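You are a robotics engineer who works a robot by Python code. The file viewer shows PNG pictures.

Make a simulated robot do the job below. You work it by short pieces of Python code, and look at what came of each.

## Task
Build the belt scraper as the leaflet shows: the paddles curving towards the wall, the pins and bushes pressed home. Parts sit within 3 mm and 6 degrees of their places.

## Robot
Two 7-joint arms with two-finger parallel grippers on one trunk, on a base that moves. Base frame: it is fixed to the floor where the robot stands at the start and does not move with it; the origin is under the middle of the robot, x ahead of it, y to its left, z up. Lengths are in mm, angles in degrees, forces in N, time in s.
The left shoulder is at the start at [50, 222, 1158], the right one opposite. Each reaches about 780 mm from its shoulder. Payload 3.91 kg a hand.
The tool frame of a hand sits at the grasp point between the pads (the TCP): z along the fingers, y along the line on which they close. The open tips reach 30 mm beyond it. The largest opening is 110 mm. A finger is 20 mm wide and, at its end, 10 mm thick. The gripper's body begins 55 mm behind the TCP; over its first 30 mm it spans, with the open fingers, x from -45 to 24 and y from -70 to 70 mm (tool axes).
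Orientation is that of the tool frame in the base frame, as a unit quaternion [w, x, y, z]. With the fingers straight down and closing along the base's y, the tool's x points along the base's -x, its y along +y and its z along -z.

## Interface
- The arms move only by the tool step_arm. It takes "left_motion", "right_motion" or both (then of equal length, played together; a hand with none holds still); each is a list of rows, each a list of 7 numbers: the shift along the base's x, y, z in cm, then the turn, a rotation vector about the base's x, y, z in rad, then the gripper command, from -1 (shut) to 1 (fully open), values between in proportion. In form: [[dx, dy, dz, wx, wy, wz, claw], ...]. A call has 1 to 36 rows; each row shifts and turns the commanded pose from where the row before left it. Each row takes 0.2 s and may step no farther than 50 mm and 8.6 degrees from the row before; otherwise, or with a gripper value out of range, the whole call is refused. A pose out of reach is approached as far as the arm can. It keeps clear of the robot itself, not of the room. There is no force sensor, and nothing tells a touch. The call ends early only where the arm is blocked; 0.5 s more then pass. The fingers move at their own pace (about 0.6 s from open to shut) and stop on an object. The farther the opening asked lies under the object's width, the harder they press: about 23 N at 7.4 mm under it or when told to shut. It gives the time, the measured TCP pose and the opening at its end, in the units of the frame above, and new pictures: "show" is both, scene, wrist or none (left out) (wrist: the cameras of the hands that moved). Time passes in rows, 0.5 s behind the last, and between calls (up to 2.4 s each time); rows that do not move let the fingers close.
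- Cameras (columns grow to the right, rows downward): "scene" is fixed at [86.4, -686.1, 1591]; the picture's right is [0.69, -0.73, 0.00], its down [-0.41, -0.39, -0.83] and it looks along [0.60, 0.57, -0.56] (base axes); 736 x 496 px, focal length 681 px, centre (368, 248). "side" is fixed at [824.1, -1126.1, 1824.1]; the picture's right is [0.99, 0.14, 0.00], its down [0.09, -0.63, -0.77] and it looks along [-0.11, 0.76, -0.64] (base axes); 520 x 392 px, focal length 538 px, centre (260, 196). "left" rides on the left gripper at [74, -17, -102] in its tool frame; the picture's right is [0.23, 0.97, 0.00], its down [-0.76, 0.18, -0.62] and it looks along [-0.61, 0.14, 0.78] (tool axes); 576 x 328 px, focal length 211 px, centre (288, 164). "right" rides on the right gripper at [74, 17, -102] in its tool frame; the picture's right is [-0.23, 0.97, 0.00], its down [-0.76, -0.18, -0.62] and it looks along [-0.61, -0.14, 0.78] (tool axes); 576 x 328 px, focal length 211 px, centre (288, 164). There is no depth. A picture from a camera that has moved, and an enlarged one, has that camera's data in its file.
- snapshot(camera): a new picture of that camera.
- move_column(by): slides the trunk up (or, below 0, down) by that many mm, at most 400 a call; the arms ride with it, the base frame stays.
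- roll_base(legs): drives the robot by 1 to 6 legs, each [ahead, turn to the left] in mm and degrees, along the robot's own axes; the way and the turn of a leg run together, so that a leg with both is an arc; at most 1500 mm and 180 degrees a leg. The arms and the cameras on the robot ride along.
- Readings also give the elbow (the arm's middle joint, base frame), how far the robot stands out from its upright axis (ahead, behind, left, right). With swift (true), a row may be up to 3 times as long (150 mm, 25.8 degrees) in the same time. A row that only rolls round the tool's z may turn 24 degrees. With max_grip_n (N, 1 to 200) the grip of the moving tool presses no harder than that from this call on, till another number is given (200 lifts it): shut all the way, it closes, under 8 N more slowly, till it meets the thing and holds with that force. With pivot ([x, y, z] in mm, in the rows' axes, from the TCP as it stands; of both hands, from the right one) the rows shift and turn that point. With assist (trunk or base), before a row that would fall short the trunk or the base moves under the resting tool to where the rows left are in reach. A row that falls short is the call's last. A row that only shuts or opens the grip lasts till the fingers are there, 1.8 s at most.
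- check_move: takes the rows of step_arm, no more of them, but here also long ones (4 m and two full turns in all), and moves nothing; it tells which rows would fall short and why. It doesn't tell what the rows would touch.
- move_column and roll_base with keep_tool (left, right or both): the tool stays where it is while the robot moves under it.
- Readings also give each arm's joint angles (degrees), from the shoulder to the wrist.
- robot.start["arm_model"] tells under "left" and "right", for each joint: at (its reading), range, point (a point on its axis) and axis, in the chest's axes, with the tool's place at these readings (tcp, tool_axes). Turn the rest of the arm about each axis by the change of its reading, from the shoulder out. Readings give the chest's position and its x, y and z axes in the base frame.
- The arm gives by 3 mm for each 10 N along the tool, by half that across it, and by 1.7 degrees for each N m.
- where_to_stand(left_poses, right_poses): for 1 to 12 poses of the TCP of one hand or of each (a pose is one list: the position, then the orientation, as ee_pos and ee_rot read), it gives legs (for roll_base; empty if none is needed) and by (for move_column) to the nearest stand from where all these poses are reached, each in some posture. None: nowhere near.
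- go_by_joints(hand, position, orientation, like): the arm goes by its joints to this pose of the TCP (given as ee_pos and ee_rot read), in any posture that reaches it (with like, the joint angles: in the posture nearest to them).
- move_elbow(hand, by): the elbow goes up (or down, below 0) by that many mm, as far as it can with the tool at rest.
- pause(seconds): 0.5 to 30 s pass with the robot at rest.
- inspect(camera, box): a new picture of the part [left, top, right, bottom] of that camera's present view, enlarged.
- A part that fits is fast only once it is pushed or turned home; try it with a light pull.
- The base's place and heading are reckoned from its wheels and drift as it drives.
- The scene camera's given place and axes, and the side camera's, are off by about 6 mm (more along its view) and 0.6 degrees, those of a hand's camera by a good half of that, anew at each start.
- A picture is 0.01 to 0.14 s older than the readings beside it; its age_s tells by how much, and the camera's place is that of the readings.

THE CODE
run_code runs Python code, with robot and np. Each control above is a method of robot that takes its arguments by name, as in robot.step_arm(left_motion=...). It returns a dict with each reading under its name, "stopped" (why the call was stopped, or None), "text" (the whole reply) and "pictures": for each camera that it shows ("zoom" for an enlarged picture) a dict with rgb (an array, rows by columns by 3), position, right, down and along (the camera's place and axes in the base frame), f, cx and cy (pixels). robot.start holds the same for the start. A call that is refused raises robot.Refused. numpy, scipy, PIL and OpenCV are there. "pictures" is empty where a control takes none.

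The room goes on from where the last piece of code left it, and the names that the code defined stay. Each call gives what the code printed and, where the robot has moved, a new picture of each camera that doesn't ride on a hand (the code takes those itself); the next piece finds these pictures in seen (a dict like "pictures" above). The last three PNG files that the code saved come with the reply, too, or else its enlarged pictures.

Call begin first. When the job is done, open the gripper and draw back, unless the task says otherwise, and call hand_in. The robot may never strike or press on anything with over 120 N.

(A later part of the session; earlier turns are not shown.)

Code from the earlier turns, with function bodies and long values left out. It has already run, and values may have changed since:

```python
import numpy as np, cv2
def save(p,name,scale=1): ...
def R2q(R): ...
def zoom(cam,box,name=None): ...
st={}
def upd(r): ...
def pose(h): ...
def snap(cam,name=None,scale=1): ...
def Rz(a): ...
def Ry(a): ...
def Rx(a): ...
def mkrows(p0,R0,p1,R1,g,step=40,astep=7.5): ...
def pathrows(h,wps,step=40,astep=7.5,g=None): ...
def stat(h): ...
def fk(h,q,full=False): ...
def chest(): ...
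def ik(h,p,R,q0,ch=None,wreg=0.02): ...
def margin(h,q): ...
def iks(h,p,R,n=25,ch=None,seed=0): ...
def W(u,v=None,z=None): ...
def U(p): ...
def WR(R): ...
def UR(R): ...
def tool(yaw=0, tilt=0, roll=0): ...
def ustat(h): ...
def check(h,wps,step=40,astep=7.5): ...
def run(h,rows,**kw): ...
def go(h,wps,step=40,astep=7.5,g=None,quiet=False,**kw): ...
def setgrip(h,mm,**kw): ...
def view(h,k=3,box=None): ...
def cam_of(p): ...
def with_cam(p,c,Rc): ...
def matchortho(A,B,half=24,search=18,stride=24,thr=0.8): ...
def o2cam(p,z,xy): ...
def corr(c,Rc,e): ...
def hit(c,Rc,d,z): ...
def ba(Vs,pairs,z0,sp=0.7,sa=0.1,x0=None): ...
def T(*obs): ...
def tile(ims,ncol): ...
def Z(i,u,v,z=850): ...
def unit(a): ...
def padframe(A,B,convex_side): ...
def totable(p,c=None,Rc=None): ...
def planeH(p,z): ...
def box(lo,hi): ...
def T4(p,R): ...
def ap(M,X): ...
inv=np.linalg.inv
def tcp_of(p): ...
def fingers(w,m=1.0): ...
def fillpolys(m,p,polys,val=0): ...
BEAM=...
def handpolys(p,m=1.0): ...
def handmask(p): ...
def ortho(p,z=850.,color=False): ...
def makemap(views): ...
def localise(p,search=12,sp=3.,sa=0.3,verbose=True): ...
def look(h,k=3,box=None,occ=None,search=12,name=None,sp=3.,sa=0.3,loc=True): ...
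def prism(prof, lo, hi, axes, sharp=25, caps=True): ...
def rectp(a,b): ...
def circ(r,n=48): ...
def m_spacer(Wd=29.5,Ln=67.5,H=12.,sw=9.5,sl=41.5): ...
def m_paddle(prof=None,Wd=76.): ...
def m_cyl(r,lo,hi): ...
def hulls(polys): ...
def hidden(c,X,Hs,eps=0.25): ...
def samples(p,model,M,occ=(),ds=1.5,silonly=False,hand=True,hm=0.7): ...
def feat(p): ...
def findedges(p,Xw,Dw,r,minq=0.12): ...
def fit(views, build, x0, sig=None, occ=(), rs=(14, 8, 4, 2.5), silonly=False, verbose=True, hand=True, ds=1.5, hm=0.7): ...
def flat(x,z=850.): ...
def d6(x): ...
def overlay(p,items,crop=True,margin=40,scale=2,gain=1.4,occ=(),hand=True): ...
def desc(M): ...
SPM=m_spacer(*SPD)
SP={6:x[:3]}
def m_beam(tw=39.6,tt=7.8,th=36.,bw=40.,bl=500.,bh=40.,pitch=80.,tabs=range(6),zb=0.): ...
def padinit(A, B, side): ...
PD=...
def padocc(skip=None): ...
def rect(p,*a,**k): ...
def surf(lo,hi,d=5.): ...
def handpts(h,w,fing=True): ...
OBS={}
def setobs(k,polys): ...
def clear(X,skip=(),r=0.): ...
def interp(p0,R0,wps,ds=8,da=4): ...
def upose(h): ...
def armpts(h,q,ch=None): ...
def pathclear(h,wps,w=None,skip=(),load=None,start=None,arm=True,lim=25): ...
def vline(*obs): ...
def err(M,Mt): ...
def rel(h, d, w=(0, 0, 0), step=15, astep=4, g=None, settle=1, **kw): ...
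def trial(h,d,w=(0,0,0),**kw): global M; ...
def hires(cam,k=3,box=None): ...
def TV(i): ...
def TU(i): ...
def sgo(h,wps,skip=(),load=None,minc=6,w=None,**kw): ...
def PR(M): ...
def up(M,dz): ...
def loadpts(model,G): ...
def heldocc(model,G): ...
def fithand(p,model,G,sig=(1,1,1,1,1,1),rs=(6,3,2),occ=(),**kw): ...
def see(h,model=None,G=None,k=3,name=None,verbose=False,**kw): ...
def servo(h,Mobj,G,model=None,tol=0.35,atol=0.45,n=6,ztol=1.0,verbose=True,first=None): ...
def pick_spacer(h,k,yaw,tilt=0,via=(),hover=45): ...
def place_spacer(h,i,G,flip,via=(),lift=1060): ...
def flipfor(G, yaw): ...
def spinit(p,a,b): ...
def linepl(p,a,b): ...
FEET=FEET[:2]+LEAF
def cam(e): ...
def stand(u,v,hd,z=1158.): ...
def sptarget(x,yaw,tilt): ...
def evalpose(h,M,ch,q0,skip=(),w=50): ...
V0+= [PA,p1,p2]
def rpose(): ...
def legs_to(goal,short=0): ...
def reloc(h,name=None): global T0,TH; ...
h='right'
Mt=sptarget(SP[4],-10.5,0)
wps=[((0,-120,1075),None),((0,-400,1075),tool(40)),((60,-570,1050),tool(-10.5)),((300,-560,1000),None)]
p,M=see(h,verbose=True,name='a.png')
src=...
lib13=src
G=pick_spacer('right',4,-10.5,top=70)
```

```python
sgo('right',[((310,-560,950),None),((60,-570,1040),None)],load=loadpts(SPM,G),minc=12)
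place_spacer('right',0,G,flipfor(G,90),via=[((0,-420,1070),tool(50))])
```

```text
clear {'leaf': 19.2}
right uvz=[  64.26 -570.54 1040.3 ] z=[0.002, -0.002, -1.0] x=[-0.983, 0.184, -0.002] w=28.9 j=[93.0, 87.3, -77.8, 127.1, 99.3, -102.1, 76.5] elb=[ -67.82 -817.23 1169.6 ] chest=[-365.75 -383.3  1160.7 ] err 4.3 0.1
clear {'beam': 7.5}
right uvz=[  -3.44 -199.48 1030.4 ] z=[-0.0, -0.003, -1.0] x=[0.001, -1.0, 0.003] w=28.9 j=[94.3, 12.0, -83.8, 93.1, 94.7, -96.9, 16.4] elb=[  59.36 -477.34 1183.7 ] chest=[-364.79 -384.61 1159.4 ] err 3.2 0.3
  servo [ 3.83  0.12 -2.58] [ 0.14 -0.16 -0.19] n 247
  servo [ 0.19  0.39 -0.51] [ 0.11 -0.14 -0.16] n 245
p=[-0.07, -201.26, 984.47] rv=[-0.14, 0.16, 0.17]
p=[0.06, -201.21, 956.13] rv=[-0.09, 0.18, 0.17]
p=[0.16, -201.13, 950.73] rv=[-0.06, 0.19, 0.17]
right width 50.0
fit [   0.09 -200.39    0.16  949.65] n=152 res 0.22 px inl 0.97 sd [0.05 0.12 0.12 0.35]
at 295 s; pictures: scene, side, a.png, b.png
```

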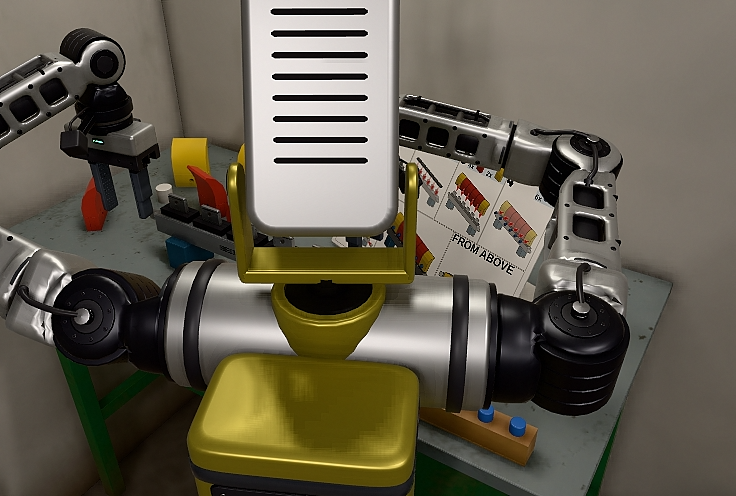

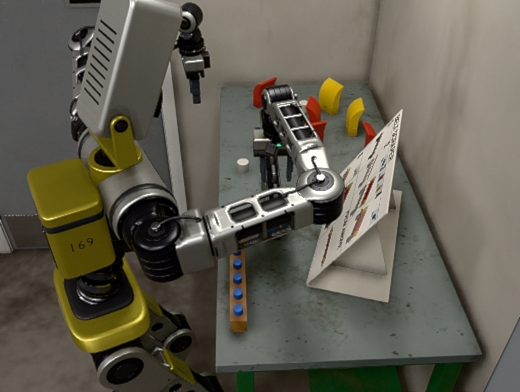

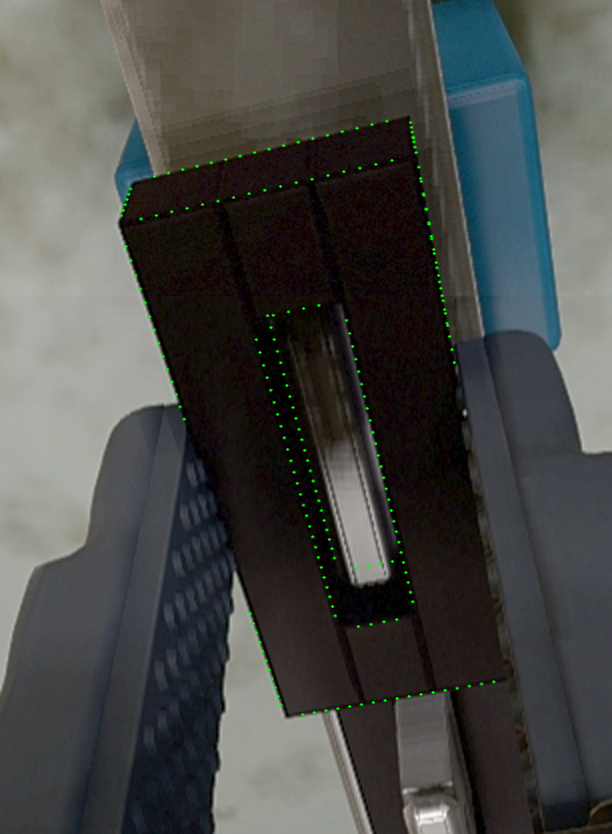

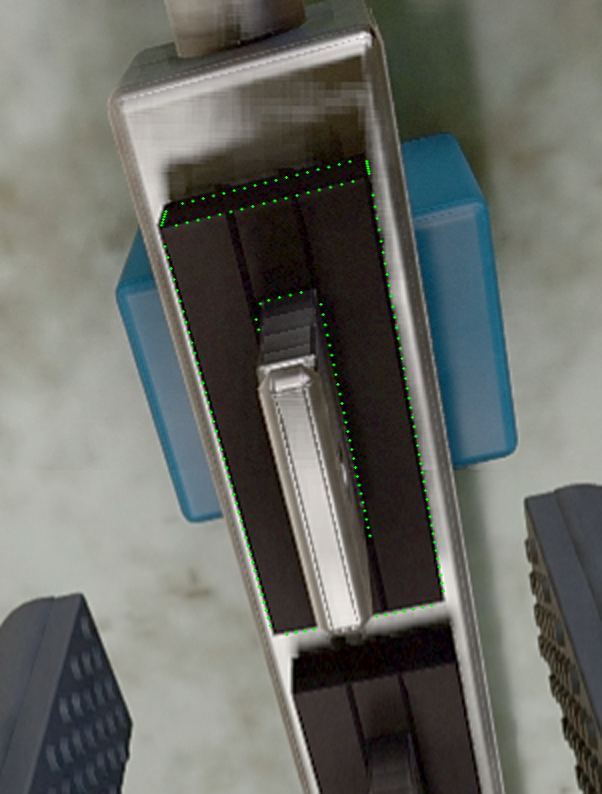

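```python
def RB(x,y,z,yaw=0,tilt=0):
    u,v,hd=rpose(); return (np.r_[u,v,0]+Rz(hd)@[x,y,z],tool(yaw+hd,tilt))
sgo('right',[((0,-200,1100),None),RB(330,-150,1130,20)])
sgo('left',[RB(330,140,1130,-20)])
print(st['stands out'])
r=upd(robot.roll_base(legs=[[-330,0],[0,55]])); print(r['stopped'],rpose())
L=legs_to((-360,0,0),0); print(L)
r=upd(robot.roll_base(legs=L[:2])); print(r['stopped'],rpose())
```

```text
right uvz=[  -6.42 -380.45 1129.4 ] z=[0.001, 0.002, -1.0] x=[-0.708, -0.706, -0.003] w=50.0 j=[110.0, 44.9, -78.2, 120.0, 115.8, -104.5, 60.1] elb=[  48.51 -649.28 1241.  ] chest=[-364.88 -384.59 1159.5 ] err 2.3 0.3
left uvz=[-125.86 -117.92 1129.5 ] z=[-0.004, -0.002, -1.0] x=[-0.996, -0.09, 0.004] w=50.1 j=[133.9, 42.0, -105.9, 118.5, 125.1, -88.6, 51.4] elb=[-337.28   76.83 1315.8 ] chest=[-364.31 -383.79 1157.6 ] err 1.5 0.3
[378.0, 293.0, 473.0, 481.0]
None [-664.05 -519.81   79.52]
[[528.6326366387553, 0], [0, -79.51792023123859], [207.8803195911505, 0]]
None [-571.46   -0.06   -0.48]
at 311 s; pictures: scene, side
```

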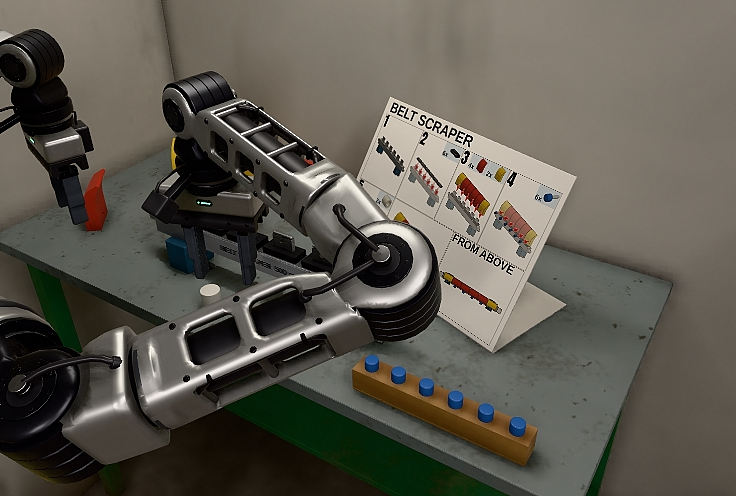

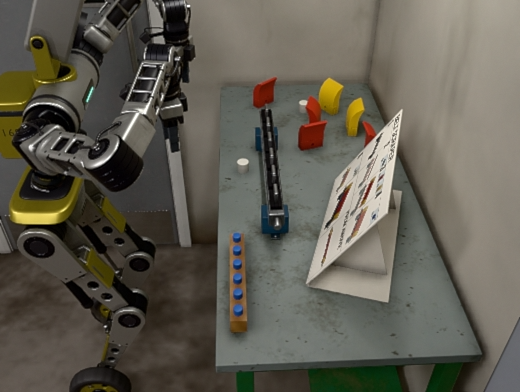

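```python
r=upd(robot.roll_base(legs=[[150,0]])); print(r['stopped'],rpose())
q=reloc('left')
names=list(PD); views=[V0[i] for i in range(12) if i!=1]
def prof(x): return [(-x[0],0),(-x[0],x[1]),(x[2],x[3]),(x[4],x[5]),(x[6],x[7]),(x[8],x[9]),(x[10],x[11]),(x[12],x[13]),(x[0],x[1]),(x[0],0)]
x0=np.array([14,52,-8,73,5,90,25,101,29,98,21.5,85,16.5,70,76.])
res=[]
for k in ('R0','R1','R2','Y2'):
    x=fit(views,lambda x,p:(m_paddle(prof(x[3:]),x[17]),flat(x)),np.r_[PD[k],x0],sig=[1,1,1]+[1.]*15,occ=BEAM+padocc(k),rs=(4,2.5),ds=2.5,verbose=False); res.append(x[3:]); print(k,x,fit.last['res'])
xm=np.mean(res,0); print(xm)
```

```text
None [-419.51   -3.82   -0.68]
coarse 287 277
loc n=1506 res 0.07 shift [-0.02  0.37  0.57 -0.04  0.02 -0.02] sd [0.05 0.04 0.03]
robot was [-419.     -3.82   -0.68] is [-423.88   -9.9    -0.61]
R0 [  5.05 464.83 -49.57  13.86  52.59  -7.83  72.9    5.65  90.6   25.51 101.28  29.63  97.99  22.34  84.78  16.84  69.82  75.5 ] 0.25736367853036257
R1 [140.74 185.68 -72.59  13.8   52.45  -7.34  72.66   5.75  89.94  25.62 101.13  29.69  97.97  21.9   84.95  16.83  69.9   75.65] 0.1938346822324387
R2 [166.92 287.96 163.02  13.79  52.15  -8.24  72.28   5.93  90.89  26.2  101.17  29.52  98.08  22.    84.89  16.39  69.94  75.63] 0.19037288467808716
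Y2 [230.22 409.28  31.72  13.86  51.98  -8.08  73.03   4.99  90.42  25.45 102.41  29.04  98.92  21.05  85.21  15.87  70.13  75.67] 0.2196731188919725
[ 13.83  52.29  -7.87  72.72   5.58  90.46  25.7  101.5   29.47  98.24  21.82  84.96  16.48  69.95  75.61]
at 313 s; pictures: scene, side, 1258_zoom.png, 1259_zoom.png, 1260_zoom.png
```

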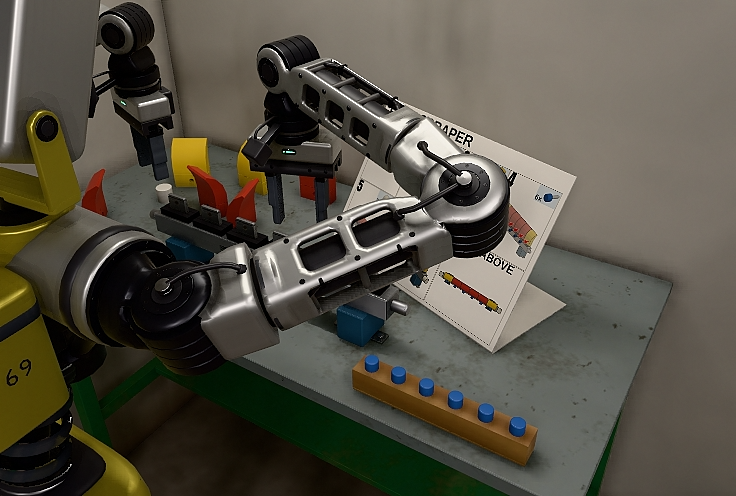

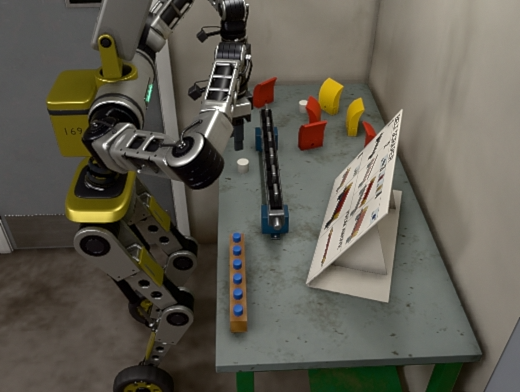

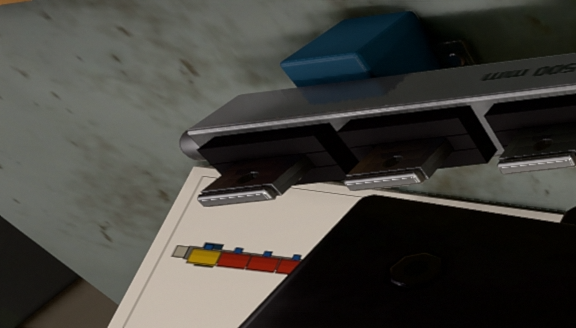

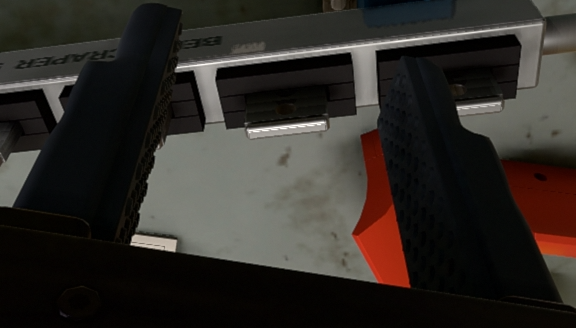

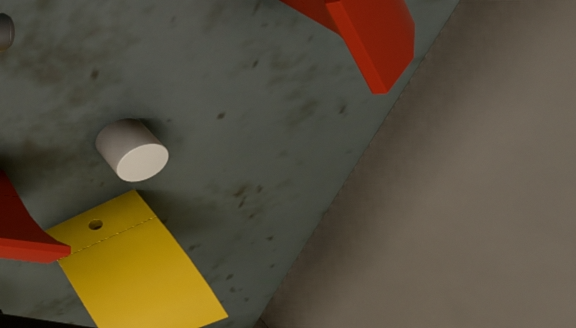

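```python
PROF=prof(xm); PM=m_paddle(PROF,xm[14])
for k in PD:
    PD[k]=fit(views,lambda x,p:(PM,flat(x)),PD[k],occ=BEAM+padocc(k),rs=(4,2.5),ds=3,verbose=False); setobs(k,[ap(flat(PD[k]),S) for S in PM['S']])
P=np.array(PROF); a=unit(P[2]-P[1]); b=np.array([a[1],-a[0]]); PHI=np.degrees(np.arctan2(a[0],a[1]))
b0=b@P[1]; b1=b@P[5]; htip=(b[0]*P[8][0]-b1)/-b[1]; atip=a@[P[8][0],htip]
tcp=(atip+30)*a+(b0+b1)/2*b; print('phi',PHI,'gap',b1-b0,'tip h',htip,'tcp',tcp,'face',a@P[1],a@P[2],atip)
def padgrip(kind):
    R=Ry(PHI)@tool(-90 if kind=='P' else 90); return T4([tcp[0],0,tcp[1]],R)   # tool in the paddle's frame
print(padgrip('P'))
SPON=[box((-15,TV(i)-34,950),(15,TV(i)+34,962.3)) for i in range(6)]
setobs('beam',BEAM+FEET[:2]+SPON)
def along(M,d): M=M.copy(); M[:3,3]-=d*M[:3,2]; return M
for S in [(-360,-10,-30),(-360,-10,-40),(-345,-10,-25)]:
    ch=stand(*S); print(S)
    for k in PD:
        M=flat(PD[k])@padgrip('P'); yaw=(PD[k][2]-90+240)%360-240
        print('  ',k,round(yaw),evalpose('left',M,ch,[90,40,-90,60,90,-80,65+yaw-S[2]],skip=('table',k)))
        print('      up',evalpose('left',up(M,150),ch,[100,40,-90,60,90,-80,65+yaw-S[2]],skip=('table',k)))
    for i in (0,1,3,5):
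        print('   tab',i,evalpose('left',T4([0,TV(i),1000],np.eye(3))@padgrip('P'),ch,[110,20,-90,120,100,-90,0],skip=('table',)))
```

```text
phi 16.24998676560614 gap 28.712196057525496 tip h 44.572703063553426 tcp [ 8.44 77.39] face 46.334579789006966 67.6107905226796 46.6615829468112
[[-0.    0.96 -0.28  8.44]
 [ 1.    0.    0.    0.  ]
 [ 0.   -0.28 -0.96 77.39]
 [ 0.    0.    0.    1.  ]]
(-360, -10, -30)
   Y1 -94 e=0.0 q=[  84.   59.  -92.   37.   95. -100.  -87.] hand wallB 29 arm wallB 31
      up e=0.0 q=[ 113.   55. -117.   31.  104. -113.  -90.] hand wallB 29 arm wallB 31
   Y2 -58 e=0.0 q=[ 81.  78. -91.  38. 102. -98. -69.] hand bush2 36 arm beam 93
      up e=0.0 q=[ 132.   72. -135.   32.  106. -113.  -71.] hand wallB 96 arm wallB 97
   R3 93 e=0.0 q=[ 88.  65. -96.  80.  78. -71. 141.] hand R1 48 arm leaf 94
      up e=0.0 q=[106.  64. -94.  78.  83. -91. 136.] hand leaf 61 arm wallB 116
   R0 -140 e=0.0 q=[  74.  129.  -94.  111.   84.  -84. -126.] hand Y2 75 arm wallL 117
      up e=0.0 q=[  78.  130.  -67.  108.   91. -113. -132.] hand wallL 101 arm wallL 117
   R2 73 e=0.0 q=[ 84. 111. -96. 115.  82. -64. 109.] hand R1 31 arm beam 78
      up e=0.0 q=[105. 107. -81. 112.  90. -98. 107.] hand beam 104 arm beam 102
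   R1 -163 e=0.0 q=[  88.   79.  -97.  110.   83.  -98. -101.] hand R2 34 arm beam 85
      up e=0.0 q=[ 136.   74. -124.  107.  100. -113. -104.] hand R2 86 arm beam 125
   tab 0 e=0.0 q=[103.  19. -88.  85. 118. -95.   9.] hand beam 49 arm beam 126
   tab 1 e=0.0 q=[105.  35. -89. 102. 120. -94.  10.] hand beam 49 arm beam 126
   tab 3 e=0.0 q=[ 110.   66.  -90.  124.  123. -100.    2.] hand beam 49 arm beam 122
   tab 5 e=0.0 q=[  79.  101.  -57.  129.  121. -113.  -24.] hand beam 49 arm beam 119
(-360, -10, -40)
   Y1 -94 e=0.0 q=[ 84.  79. -94.  49.  97. -98. -84.] hand wallB 29 arm wallB 31
      up e=0.0 q=[ 136.   72. -138.   45.  102. -113.  -86.] hand wallB 29 arm wallB 31
   Y2 -58 e=0.0 q=[  86.   95. -101.   43.  106.  -96.  -71.] hand bush2 36 arm wallB 97
      up e=0.2 q=[  14.  102.  -18.   38.  105. -113.  -72.] hand wallB 96 arm wallB 97
   R3 93 e=0.0 q=[ 86.  83. -95.  89.  77. -71. 142.] hand R1 48 arm leaf 94
      up e=0.0 q=[106.  81. -89.  86.  79. -96. 136.] hand leaf 61 arm wallB 116
   R0 -140 e=0.0 q=[  71.  143. -100.  110.   86.  -77. -132.] hand Y2 75 arm beam 126
      up e=1.3 q=[  82.  145.  -71.  107.   88. -113. -139.] hand wallL 101 arm beam 131
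   R2 73 e=0.0 q=[ 84. 128. -98. 117.  84. -62. 103.] hand R1 31 arm beam 78
      up e=0.0 q=[ 105.  123.  -76.  114.   90. -102.  102.] hand beam 104 arm beam 88
   R1 -163 e=0.0 q=[  83.   96.  -94.  117.   83.  -96. -102.] hand R2 34 arm beam 87
      up e=0.1 q=[  32.  103.  -20.  114.  101. -113. -105.] hand R2 86 arm beam 125
   tab 0 e=0.0 q=[104.  34. -90.  97. 119. -93.  15.] hand beam 49 arm beam 126
   tab 1 e=0.0 q=[107.  49. -91. 112. 121. -93.  15.] hand beam 49 arm beam 125
   tab 3 e=0.0 q=[ 112.   83.  -89.  132.  124. -104.    6.] hand beam 49 arm beam 117
   tab 5 e=0.0 q=[  84.  121.  -62.  133.  123. -113.  -30.] hand beam 49 arm beam 118
(-345, -10, -25)
   Y1 -94 e=0.0 q=[  85.   54.  -92.   39.   95. -100.  -85.] hand wallB 29 arm wallB 31
      up e=0.0 q=[ 110.   50. -113.   33.  104. -113.  -88.] hand wallB 29 arm wallB 31
   Y2 -58 e=0.0 q=[ 82.  74. -90.  42. 101. -98. -66.] hand bush2 36 arm wallB 97
      up e=0.0 q=[ 124.   69. -125.   37.  105. -113.  -67.] hand wallB 96 arm wallB 97
   R3 93 e=0.0 q=[ 88.  59. -96.  80.  78. -72. 142.] hand R1 48 arm leaf 94
      up e=0.0 q=[106.  57. -94.  77.  84. -90. 137.] hand leaf 61 arm wallB 116
   R0 -140 e=0.0 q=[  75.  124.  -93.  113.   82.  -86. -124.] hand Y2 75 arm wallL 103
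      up e=0.0 q=[  76.  125.  -64.  110.   92. -113. -129.] hand wallL 101 arm wallL 105
   R2 73 e=0.0 q=[ 85. 104. -95. 116.  81. -65. 112.] hand R1 31 arm beam 78
      up e=0.0 q=[105. 101. -82. 113.  91. -97. 110.] hand beam 104 arm beam 108
   R1 -163 e=0.0 q=[ 89.  71. -99. 110.  84. -97. -99.] hand R2 34 arm beam 86
      up e=0.0 q=[ 123.   69. -110.  107.  101. -113. -102.] hand R2 86 arm beam 125
   tab 0 e=0.0 q=[102.  12. -87.  82. 118. -95.   8.] hand beam 49 arm beam 126
   tab 1 e=0.0 q=[104.  27. -88. 100. 120. -93.  10.] hand beam 49 arm beam 127
   tab 3 e=0.0 q=[109.  59. -90. 123. 123. -98.   3.] hand beam 49 arm beam 124
   tab 5 e=0.2 q=[  65.   93.  -42.  129.  122. -113.  -21.] hand beam 49 arm beam 118
at 313 s; pictures: none, as the robot has not moved
```

```python
u,v,hd=rpose()
r=upd(robot.roll_base(legs=[[float(-360-u),0],[0,float(-28-hd)]])); print(r['stopped'],rpose())
sgo('right',[RB(300,-260,1130,20)])
sgo('left',[((60,200,1100),tool(-90))])
q=reloc('left','a.png')
```

```text
None [-363.57   -5.65  -28.11]
right uvz=[-222.77 -377.91 1129.6 ] z=[0.002, -0.002, -1.0] x=[-0.991, 0.137, -0.002] w=50.0 j=[109.8, 69.2, -74.6, 127.2, 117.5, -111.6, 44.3] elb=[-444.55 -518.94 1204.1 ] chest=[-358.61   -7.36 1158.4 ] err 2.1 0.3
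left uvz=[  60.64  196.55 1099.3 ] z=[0.0, 0.0, -1.0] x=[0.003, 1.0, 0.0] w=50.1 j=[132.6, 91.9, -102.2, 125.6, 107.7, -115.1, -24.3] elb=[ -59.74  428.27 1160.2 ] chest=[-359.04   -5.43 1157.9 ] err 3.6 0.2
coarse 117 114
loc n=615 res 0.08 shift [-0.89  0.05  0.19  0.   -0.1   0.04] sd [0.13 0.13 0.08]
robot was [-363.57   -5.65  -28.11] is [-363.76   -4.86  -28.05]
at 319 s; pictures: scene, side, a.png
```

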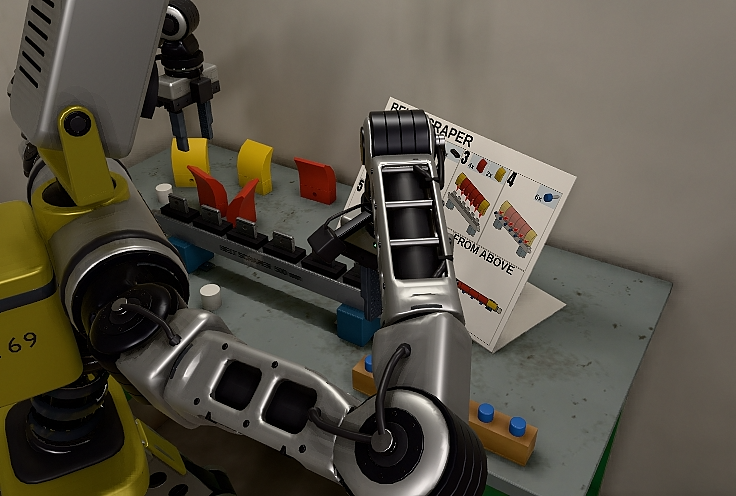

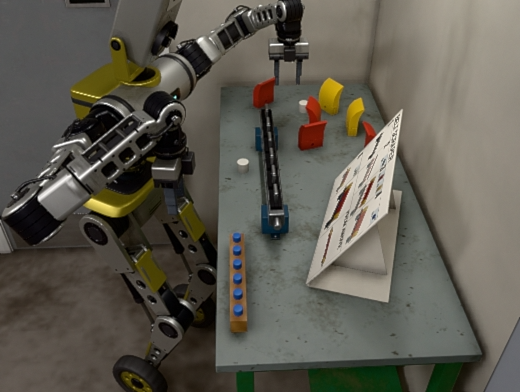

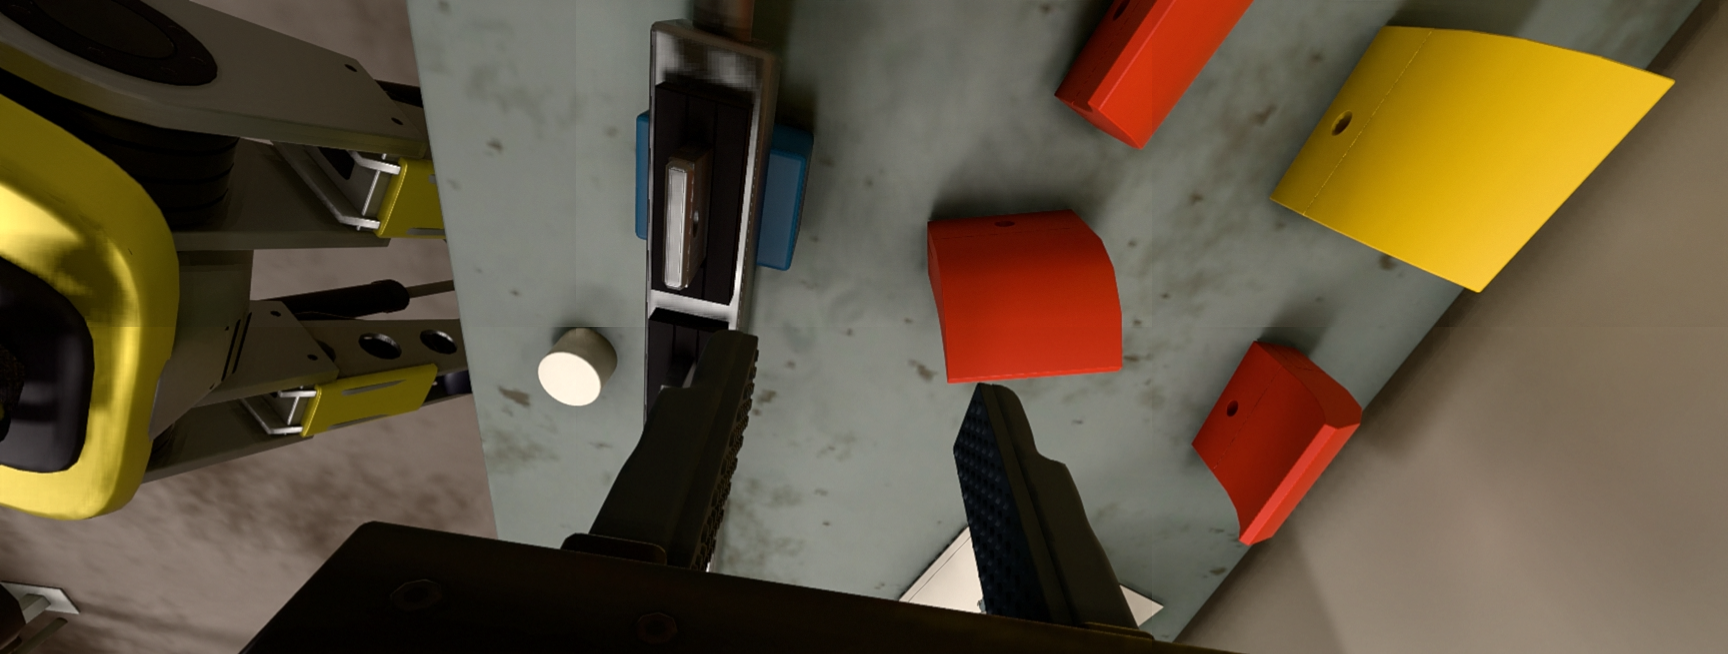

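```python
r=upd(robot.move_column(by=55)); print(r['stopped'],ustat('left'),rpose())
h='left'; k='Y1'
TG=padgrip('P'); Mt=flat(PD[k])@TG
setgrip(h,52)
wps=[((150,230,1110),None),PR(along(Mt,110)),PR(along(Mt,70))]
print(pathclear(h,[PR(Mt)],start=PR(along(Mt,70)),arm=False,lim=40))
sgo(h,wps)
p,M=see(h,verbose=True,name='a.png')
x=fit([p],lambda x,p:(PM,flat(x)),PD[k],occ=padocc(k),rs=(8,4,2))
save(overlay(p,[(PM,flat(x))],scale=2),'b.png')
```

```text
None left uvz=[  60.11  198.23 1152.5 ] z=[0.0, 0.0, -1.0] x=[-0.001, 1.0, 0.0] w=50.1 j=[130.6, 92.0, -100.4, 125.7, 107.6, -114.9, -24.3] elb=[ -64.83  428.13 1215.8 ] chest=[-358.82   -6.66 1212.9 ] [-363.76   -4.86  -28.05]
left width 52.1
{'Y1': 7.6, 'wallB': 11.7, 'table': 38.2, 'R2': 38.5}
clear {'wallB': -1.9, 'arm-wallB': 12.3, 'Y1': 17.7}
Traceback (most recent call last):
  File "code58", line 8, in <module>
    sgo(h,wps)
    ~~~^^^^^^^
RuntimeError: left hand would fall short: row 8 (row 8: the arm is stretched; short by 10.0 mm and 1.0 degrees; no clear posture reaches the last pose from here; it does with the base 100.0 mm ahead and 0.0 to the left; it does with the tool turned by [2.0, -15.0, 0.0] degrees about the base axes; with assist the robot looks for a place from which the rows are in reach)
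at 321 s; pictures: scene, side
```

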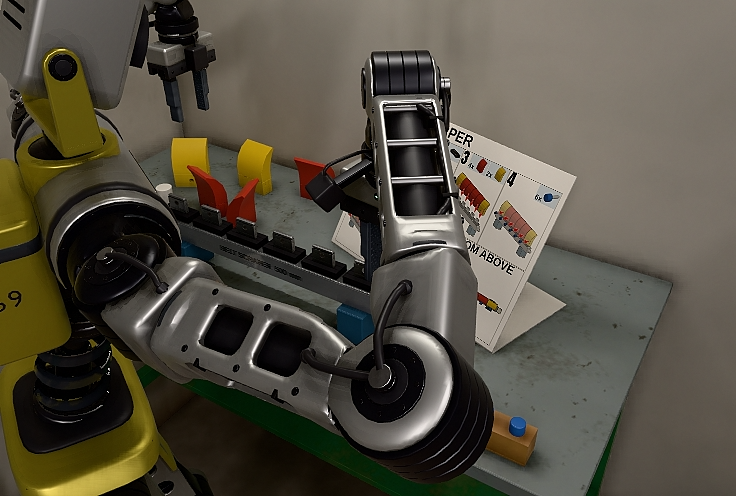

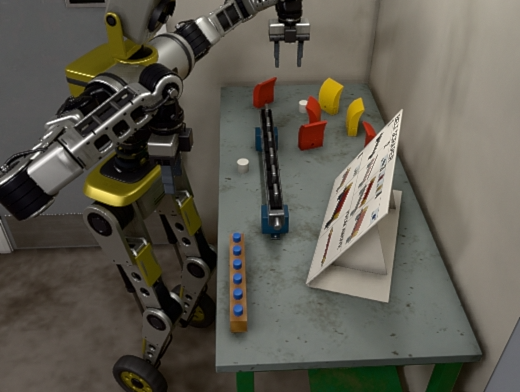

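```python
setgrip(h,80)
wps=[((150,230,1110),None),PR(up(Mt,130)),PR(up(Mt,75))]
print(pathclear(h,[PR(Mt)],start=PR(up(Mt,75)),arm=False,lim=40))
sgo(h,wps)
p,M=see(h,verbose=True,name='a.png')
x=fit([p],lambda x,p:(PM,flat(x)),PD[k],occ=padocc(k),rs=(8,4,2))
save(overlay(p,[(PM,flat(x))],scale=2),'b.png')
```

```text
left width 79.9
{'Y1': 8.3, 'wallB': 28.8, 'R2': 32.1, 'table': 34.3}
clear {'Y1': 16.6}
left uvz=[ 296.28  273.19 1001.6 ] z=[-0.279, 0.023, -0.96] x=[0.07, 0.998, 0.004] w=79.9 j=[96.8, 54.1, -117.9, 35.1, 111.3, -97.0, -87.8] elb=[  64.52  280.86 1225.3 ] chest=[-359.06   -4.78 1210.9 ] err 1.2 0.4
loc n=226 res 0.09 shift [-0.49  0.6   0.7  -0.05 -0.01 -0.02] sd [0.14 0.25 0.23]
fit [287.75 274.78  -4.59] n=321 res 0.86 px inl 0.73 sd [0.04 0.06 0.08]
at 325 s; pictures: scene, side, a.png, b.png
```

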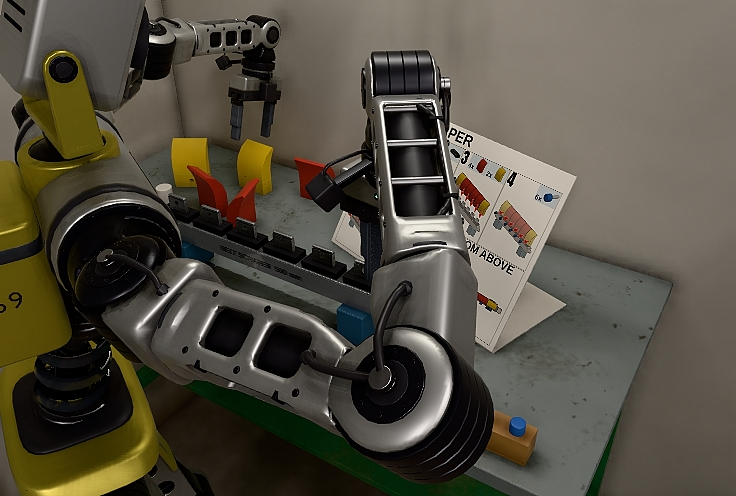

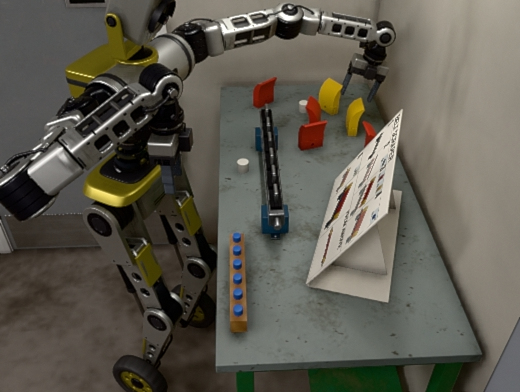

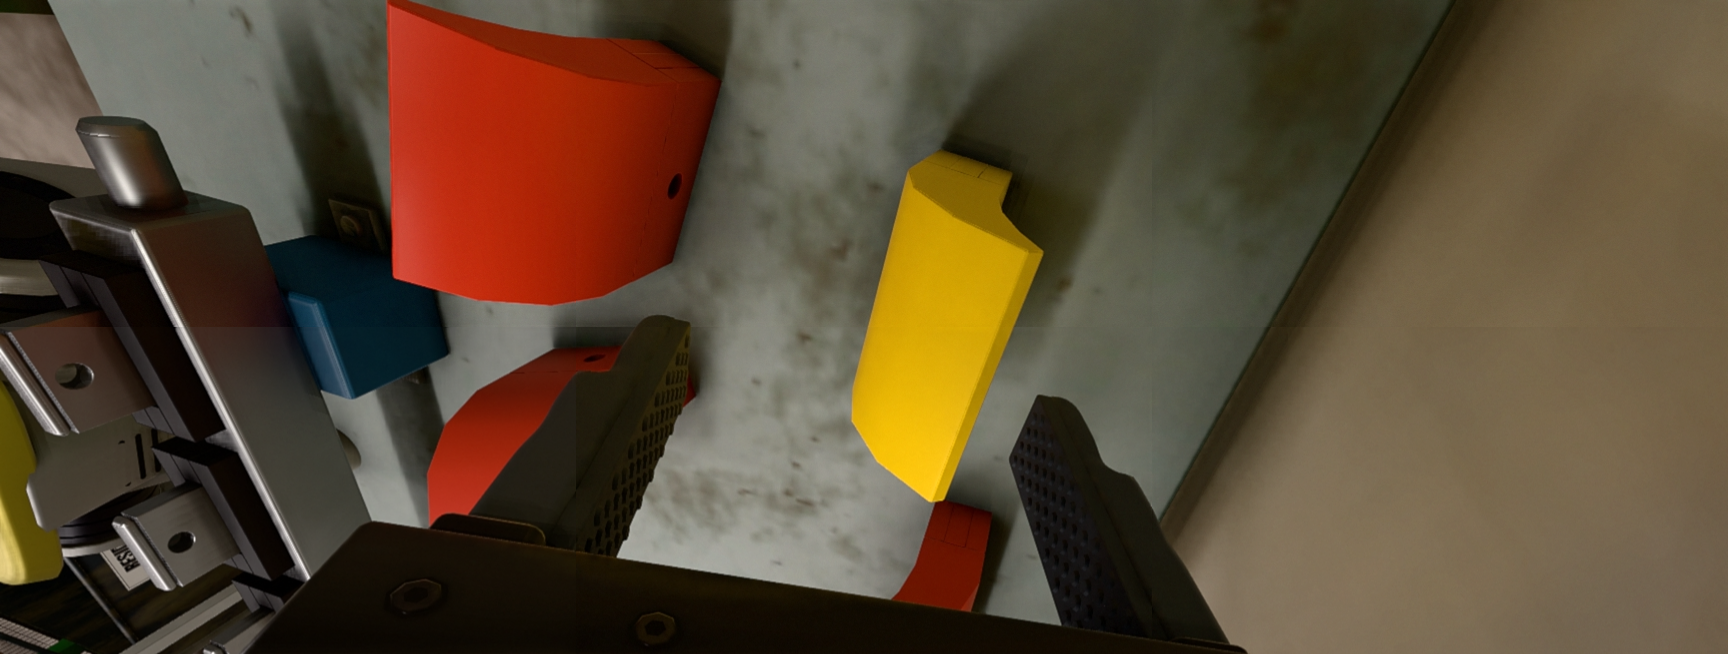

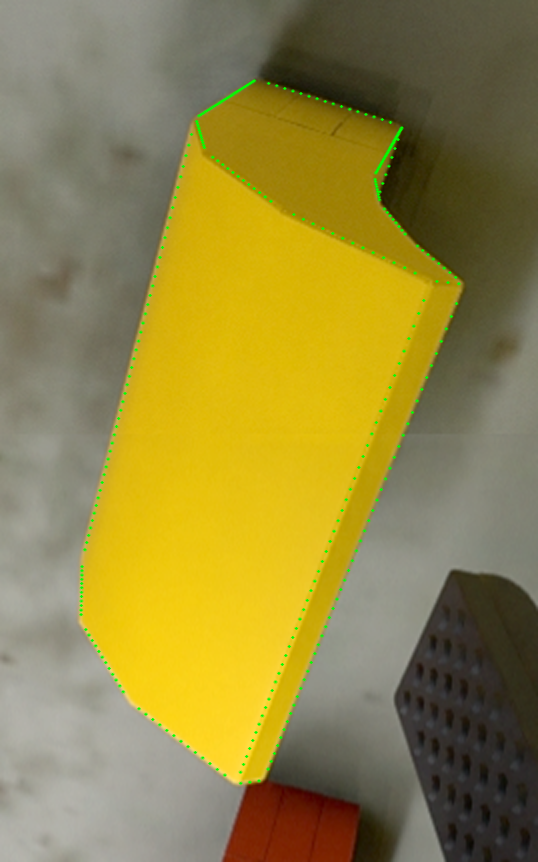

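```python
PD[k]=(PD[k]+x)/2; Mt=flat(PD[k])@TG
d,w=err(M,up(Mt,6)); rel(h,d,w*0.8,step=10)
p,M=see(h); d,w=err(M,Mt); print(d,w); rel(h,d*[.7,.7,1],step=4)
setgrip(h,38); p,M=see(h); print(*err(M,Mt)); im1=overlay(p,[(PM,flat(PD[k]))],scale=1.6,margin=90)
setgrip(h,31); setgrip(h,0); p,M=see(h); print(*err(M,Mt))
G0=inv(M)@flat(PD[k])
G=fithand(p,PM,G0,sig=(2,2,1,2,3,1),rs=(10,6,3,2)); print(desc(M@G))
save(tile([im1,overlay(p,[(PM,M@G)],scale=1.6,margin=90)],2),'b.png')
```

```text
[ 0.62 -0.27 -7.41] [-0.19 -0.03  0.04]
left width 37.6
[0.48 0.05 0.86] [-0.19 -0.02  0.05]
left width 30.6
left width 29.1
[0.56 0.06 0.91] [-0.19 -0.08  0.02]
fit [-0.03  0.19  0.32 -0.15 -0.26 -0.07] n=198 res 0.47 px inl 0.97 sd [0.12 0.08 0.25 0.07 0.06 0.15]
p=[287.79, 274.93, 850.32] rv=[-0.16, -0.25, -4.55]
at 331 s; pictures: scene, side, b.png
```

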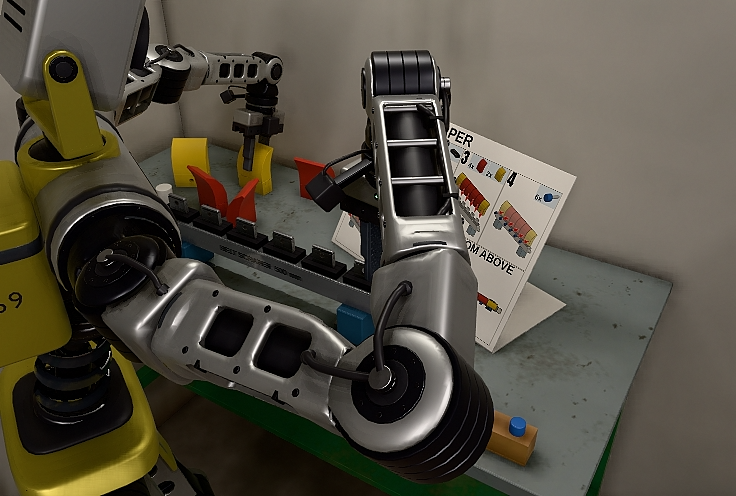

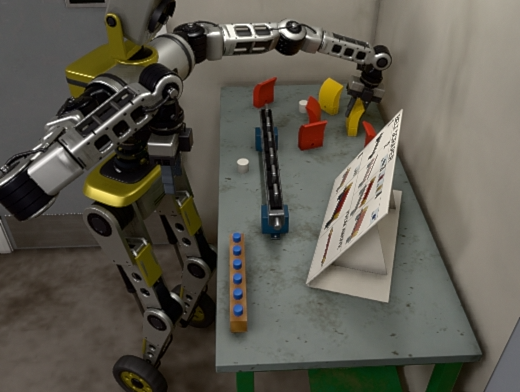

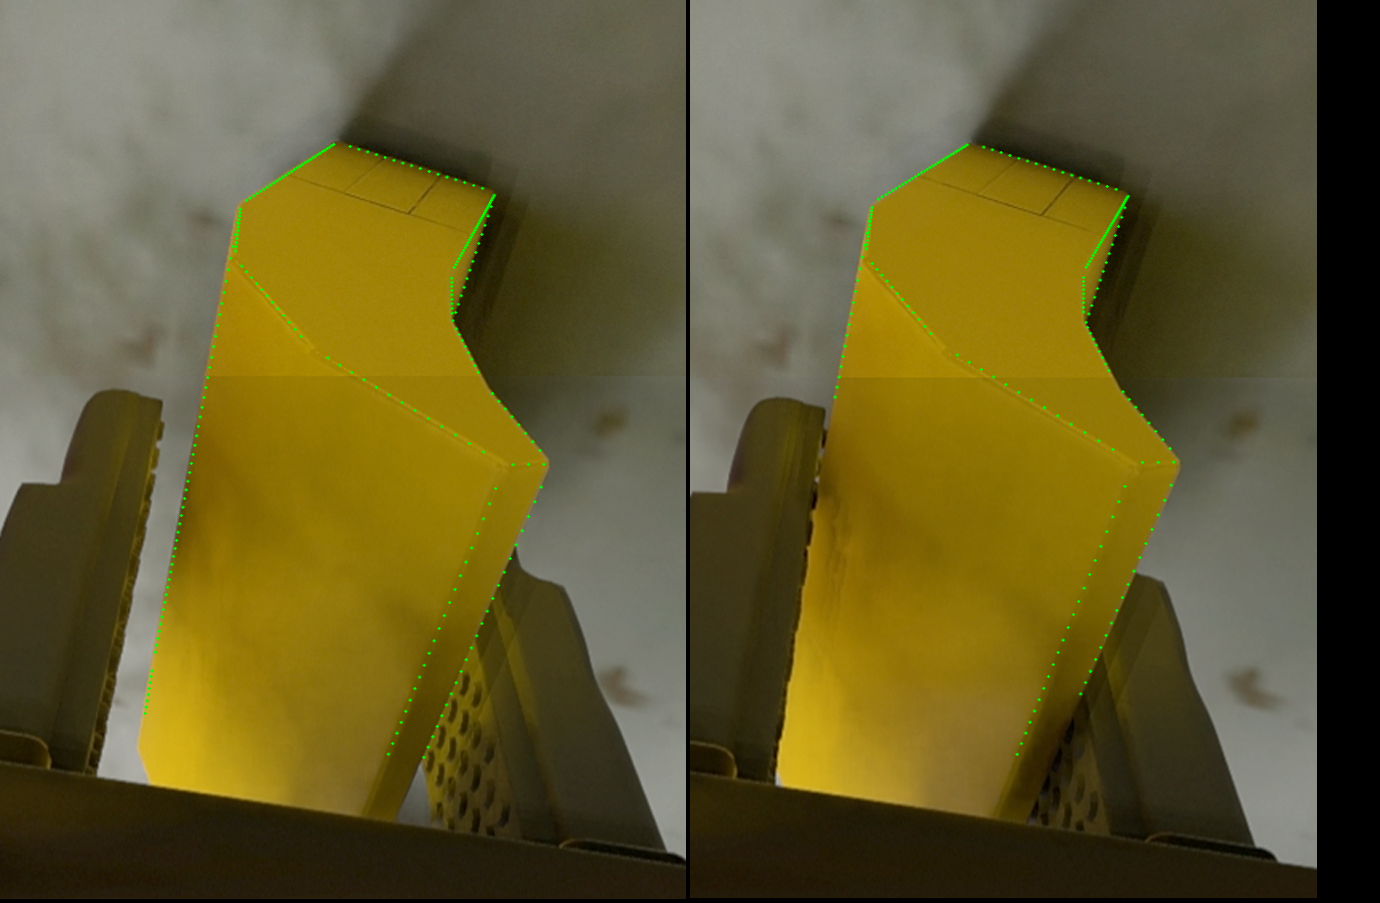

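```python
rel(h,(0,0,20),step=7); OBS.pop(k); PDall=dict(PD); PD.pop(k)
p,M=see(h,PM,G); G1=fithand(p,PM,G,sig=(1,1,.7,1,2,1),rs=(8,4,2)); print(st[h+'_grip_width'])
G=G1
i=0; Mo=T4([TU(i),TV(i),995],np.eye(3)); Mg=Mo@inv(G)
wps=[PR(up(M,115)),((100,120,Mg[2,3]+30),Mg[:3,:3]),((30,-60,Mg[2,3]+30),None),PR(up(Mg,25)),PR(up(Mg,3))]
sgo(h,wps,load=loadpts(PM,G),step=30,minc=5)
p,M=see(h,PM,G,verbose=True,name='a.png'); G1=fithand(p,PM,G,sig=(1,1,.7,1,2,1),rs=(8,4,2)); print(desc(M@G),desc(M@G1))
save(overlay(p,[(PM,M@G1)],scale=1.6,margin=90),'b.png')
```

```text
fit [ 0.14  0.02  0.08  0.02 -0.02  0.12] n=199 res 0.51 px inl 0.93 sd [0.12 0.1  0.24 0.08 0.07 0.17]
28.9
clear {'beam': 9.8}
left uvz=[   8.78 -199.7  1074.1 ] z=[-0.289, 0.003, -0.957] x=[-0.001, 1.0, 0.003] w=28.9 j=[105.7, 15.0, -104.6, 84.4, 123.3, -80.7, 1.6] elb=[  63.91   85.62 1293.5 ] chest=[-359.     -4.48 1218.6 ] err 1.3 0.3
loc n=152 res 0.06 shift [ 0.78 -1.38 -0.33 -0.05 -0.06 -0.13] sd [0.61 0.63 0.19]
fit [ 0.09  0.12 -0.05  0.13 -0.04  0.22] n=203 res 0.58 px inl 0.92 sd [0.12 0.08 0.26 0.07 0.06 0.17]
p=[1.82, -200.77, 998.22] rv=[-0.2, 0.14, 0.08] p=[1.91, -200.65, 998.17] rv=[-0.07, 0.1, 0.3]
at 338 s; pictures: scene, side, a.png, b.png
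```

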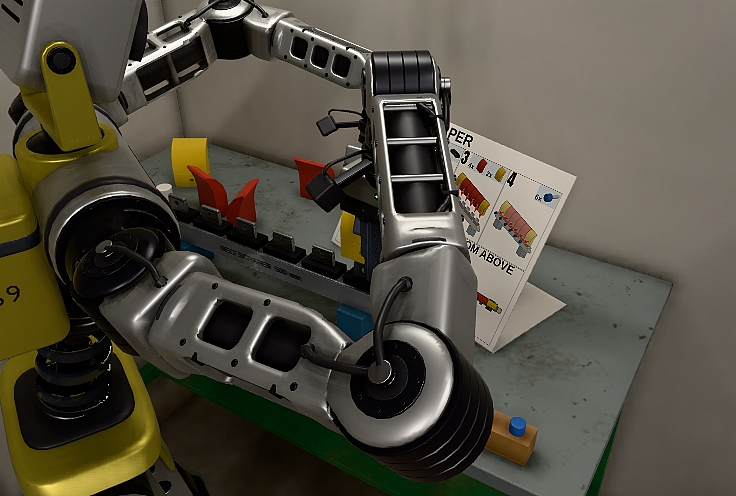

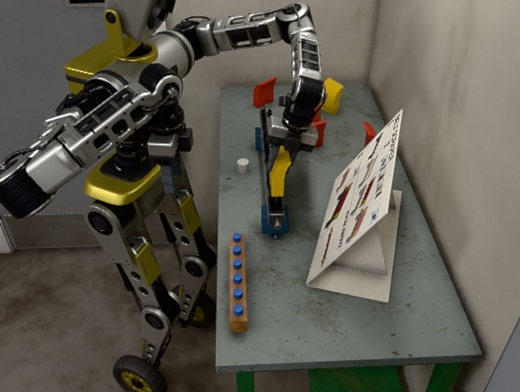

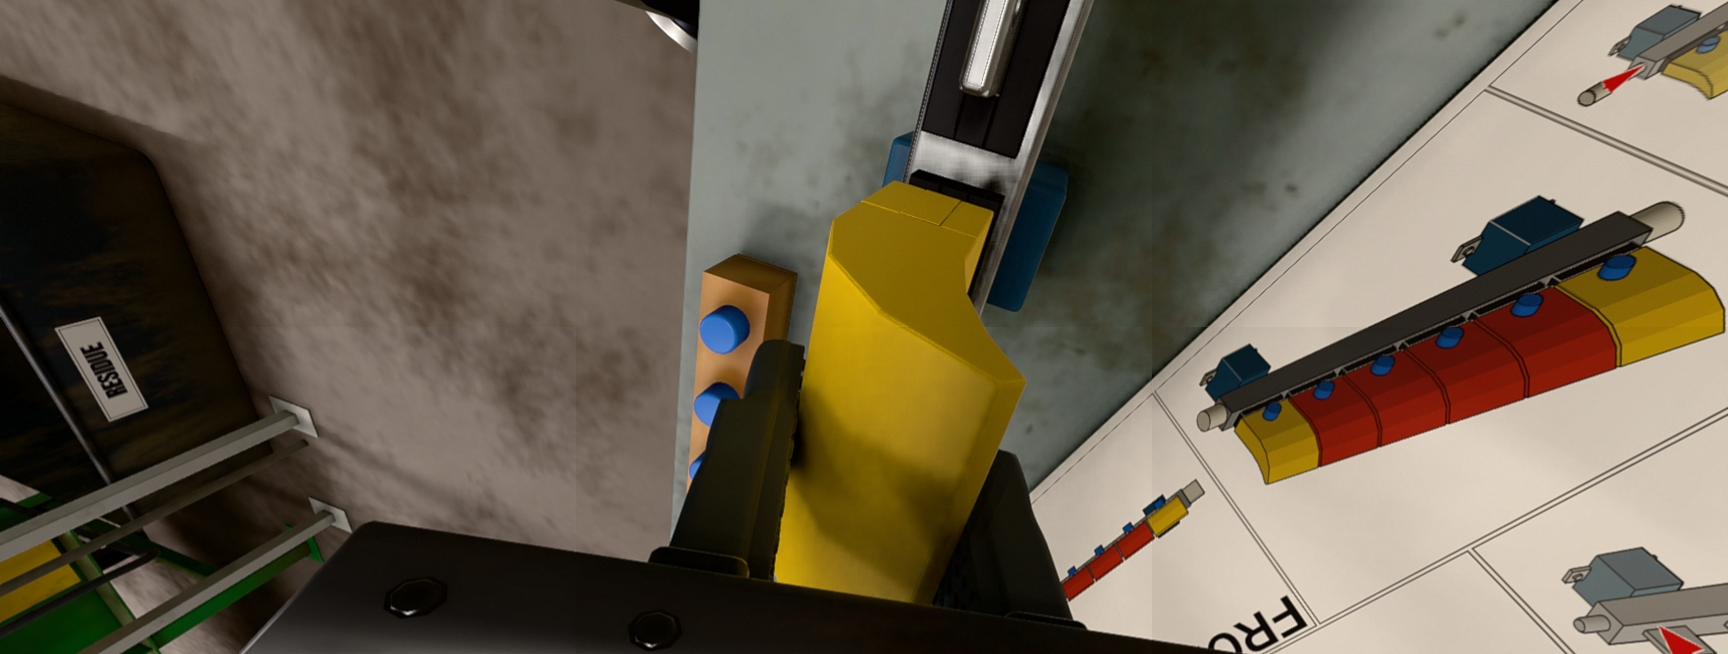

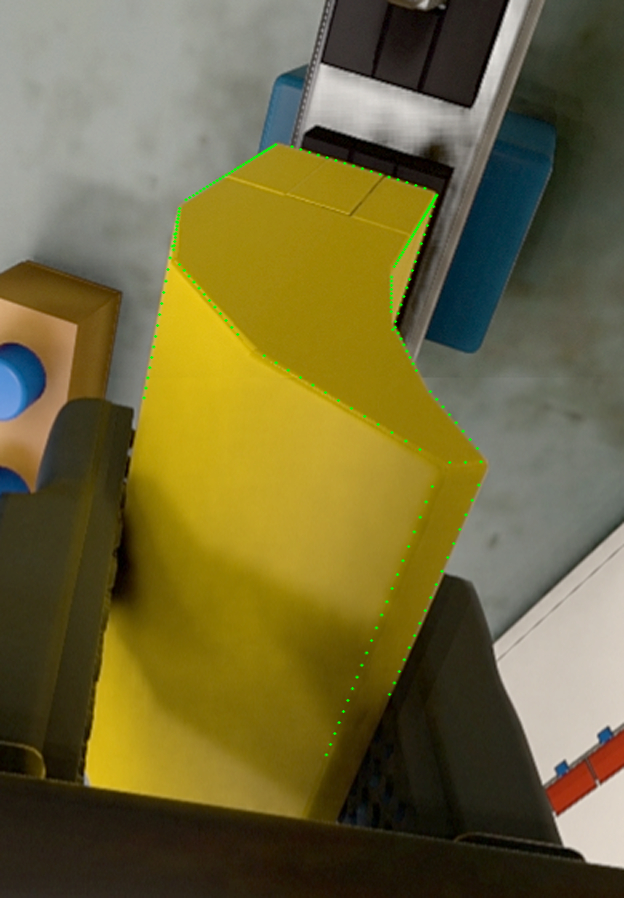

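```python
SPP={5:(0.86,200.6,.17),4:(0.19,120.2,.07),3:(-0.25,40.0,.04),2:(-0.11,-39.8,.06),1:(-0.39,-120.4,.17),0:(0.09,-200.5,.16)}
def m_join(items):
    E=[];S=[]
    for m,M in items:
        R=M[:3,:3]; E+=[(ap(M,a),ap(M,b),R@n1,R@n2,s) for a,b,n1,n2,s in m['E']]; S+=[ap(M,P) for P in m['S']]
    return dict(E=E,S=S)
SPO=dict(E=SPM['E'][:12],S=SPM['S'])
def spcheck(p,idx,G,verbose=True):
    m=m_join([(SPO,flat(SPP[j],950)) for j in idx])
    return fit([p],lambda x,p:(m,T4([x[0],x[1],0],np.eye(3))),[0,0],sig=[1,1],occ=BEAM[2:]+heldocc(PM,G)(p),rs=(4,2),verbose=verbose)
spcheck(p,(0,1),G)
Mo=T4([TU(i),TV(i),993.5],np.eye(3))
p,M=servo(h,Mo,G,PM,tol=0.4,n=6,first=(p,M)); spcheck(p,(0,1),G)
```

```text
fit [-0.04 -0.3 ] n=165 res 0.38 px inl 0.96 sd [0.05 0.05]
  servo [-1.8   0.44 -4.72] [ 0.2  -0.14 -0.08] n 152
  servo [-0.2   0.78 -0.29] [ 0.14 -0.16 -0.08] n 147
  servo [ 0.39 -0.02 -0.71] [ 0.15 -0.13 -0.07] n 152
fit [ 0.05 -0.42] n=178 res 0.44 px inl 0.98 sd [0.04 0.05]
at 340 s; pictures: scene, side, 1357_zoom.png, 1358_zoom.png, 1359_zoom.png
```

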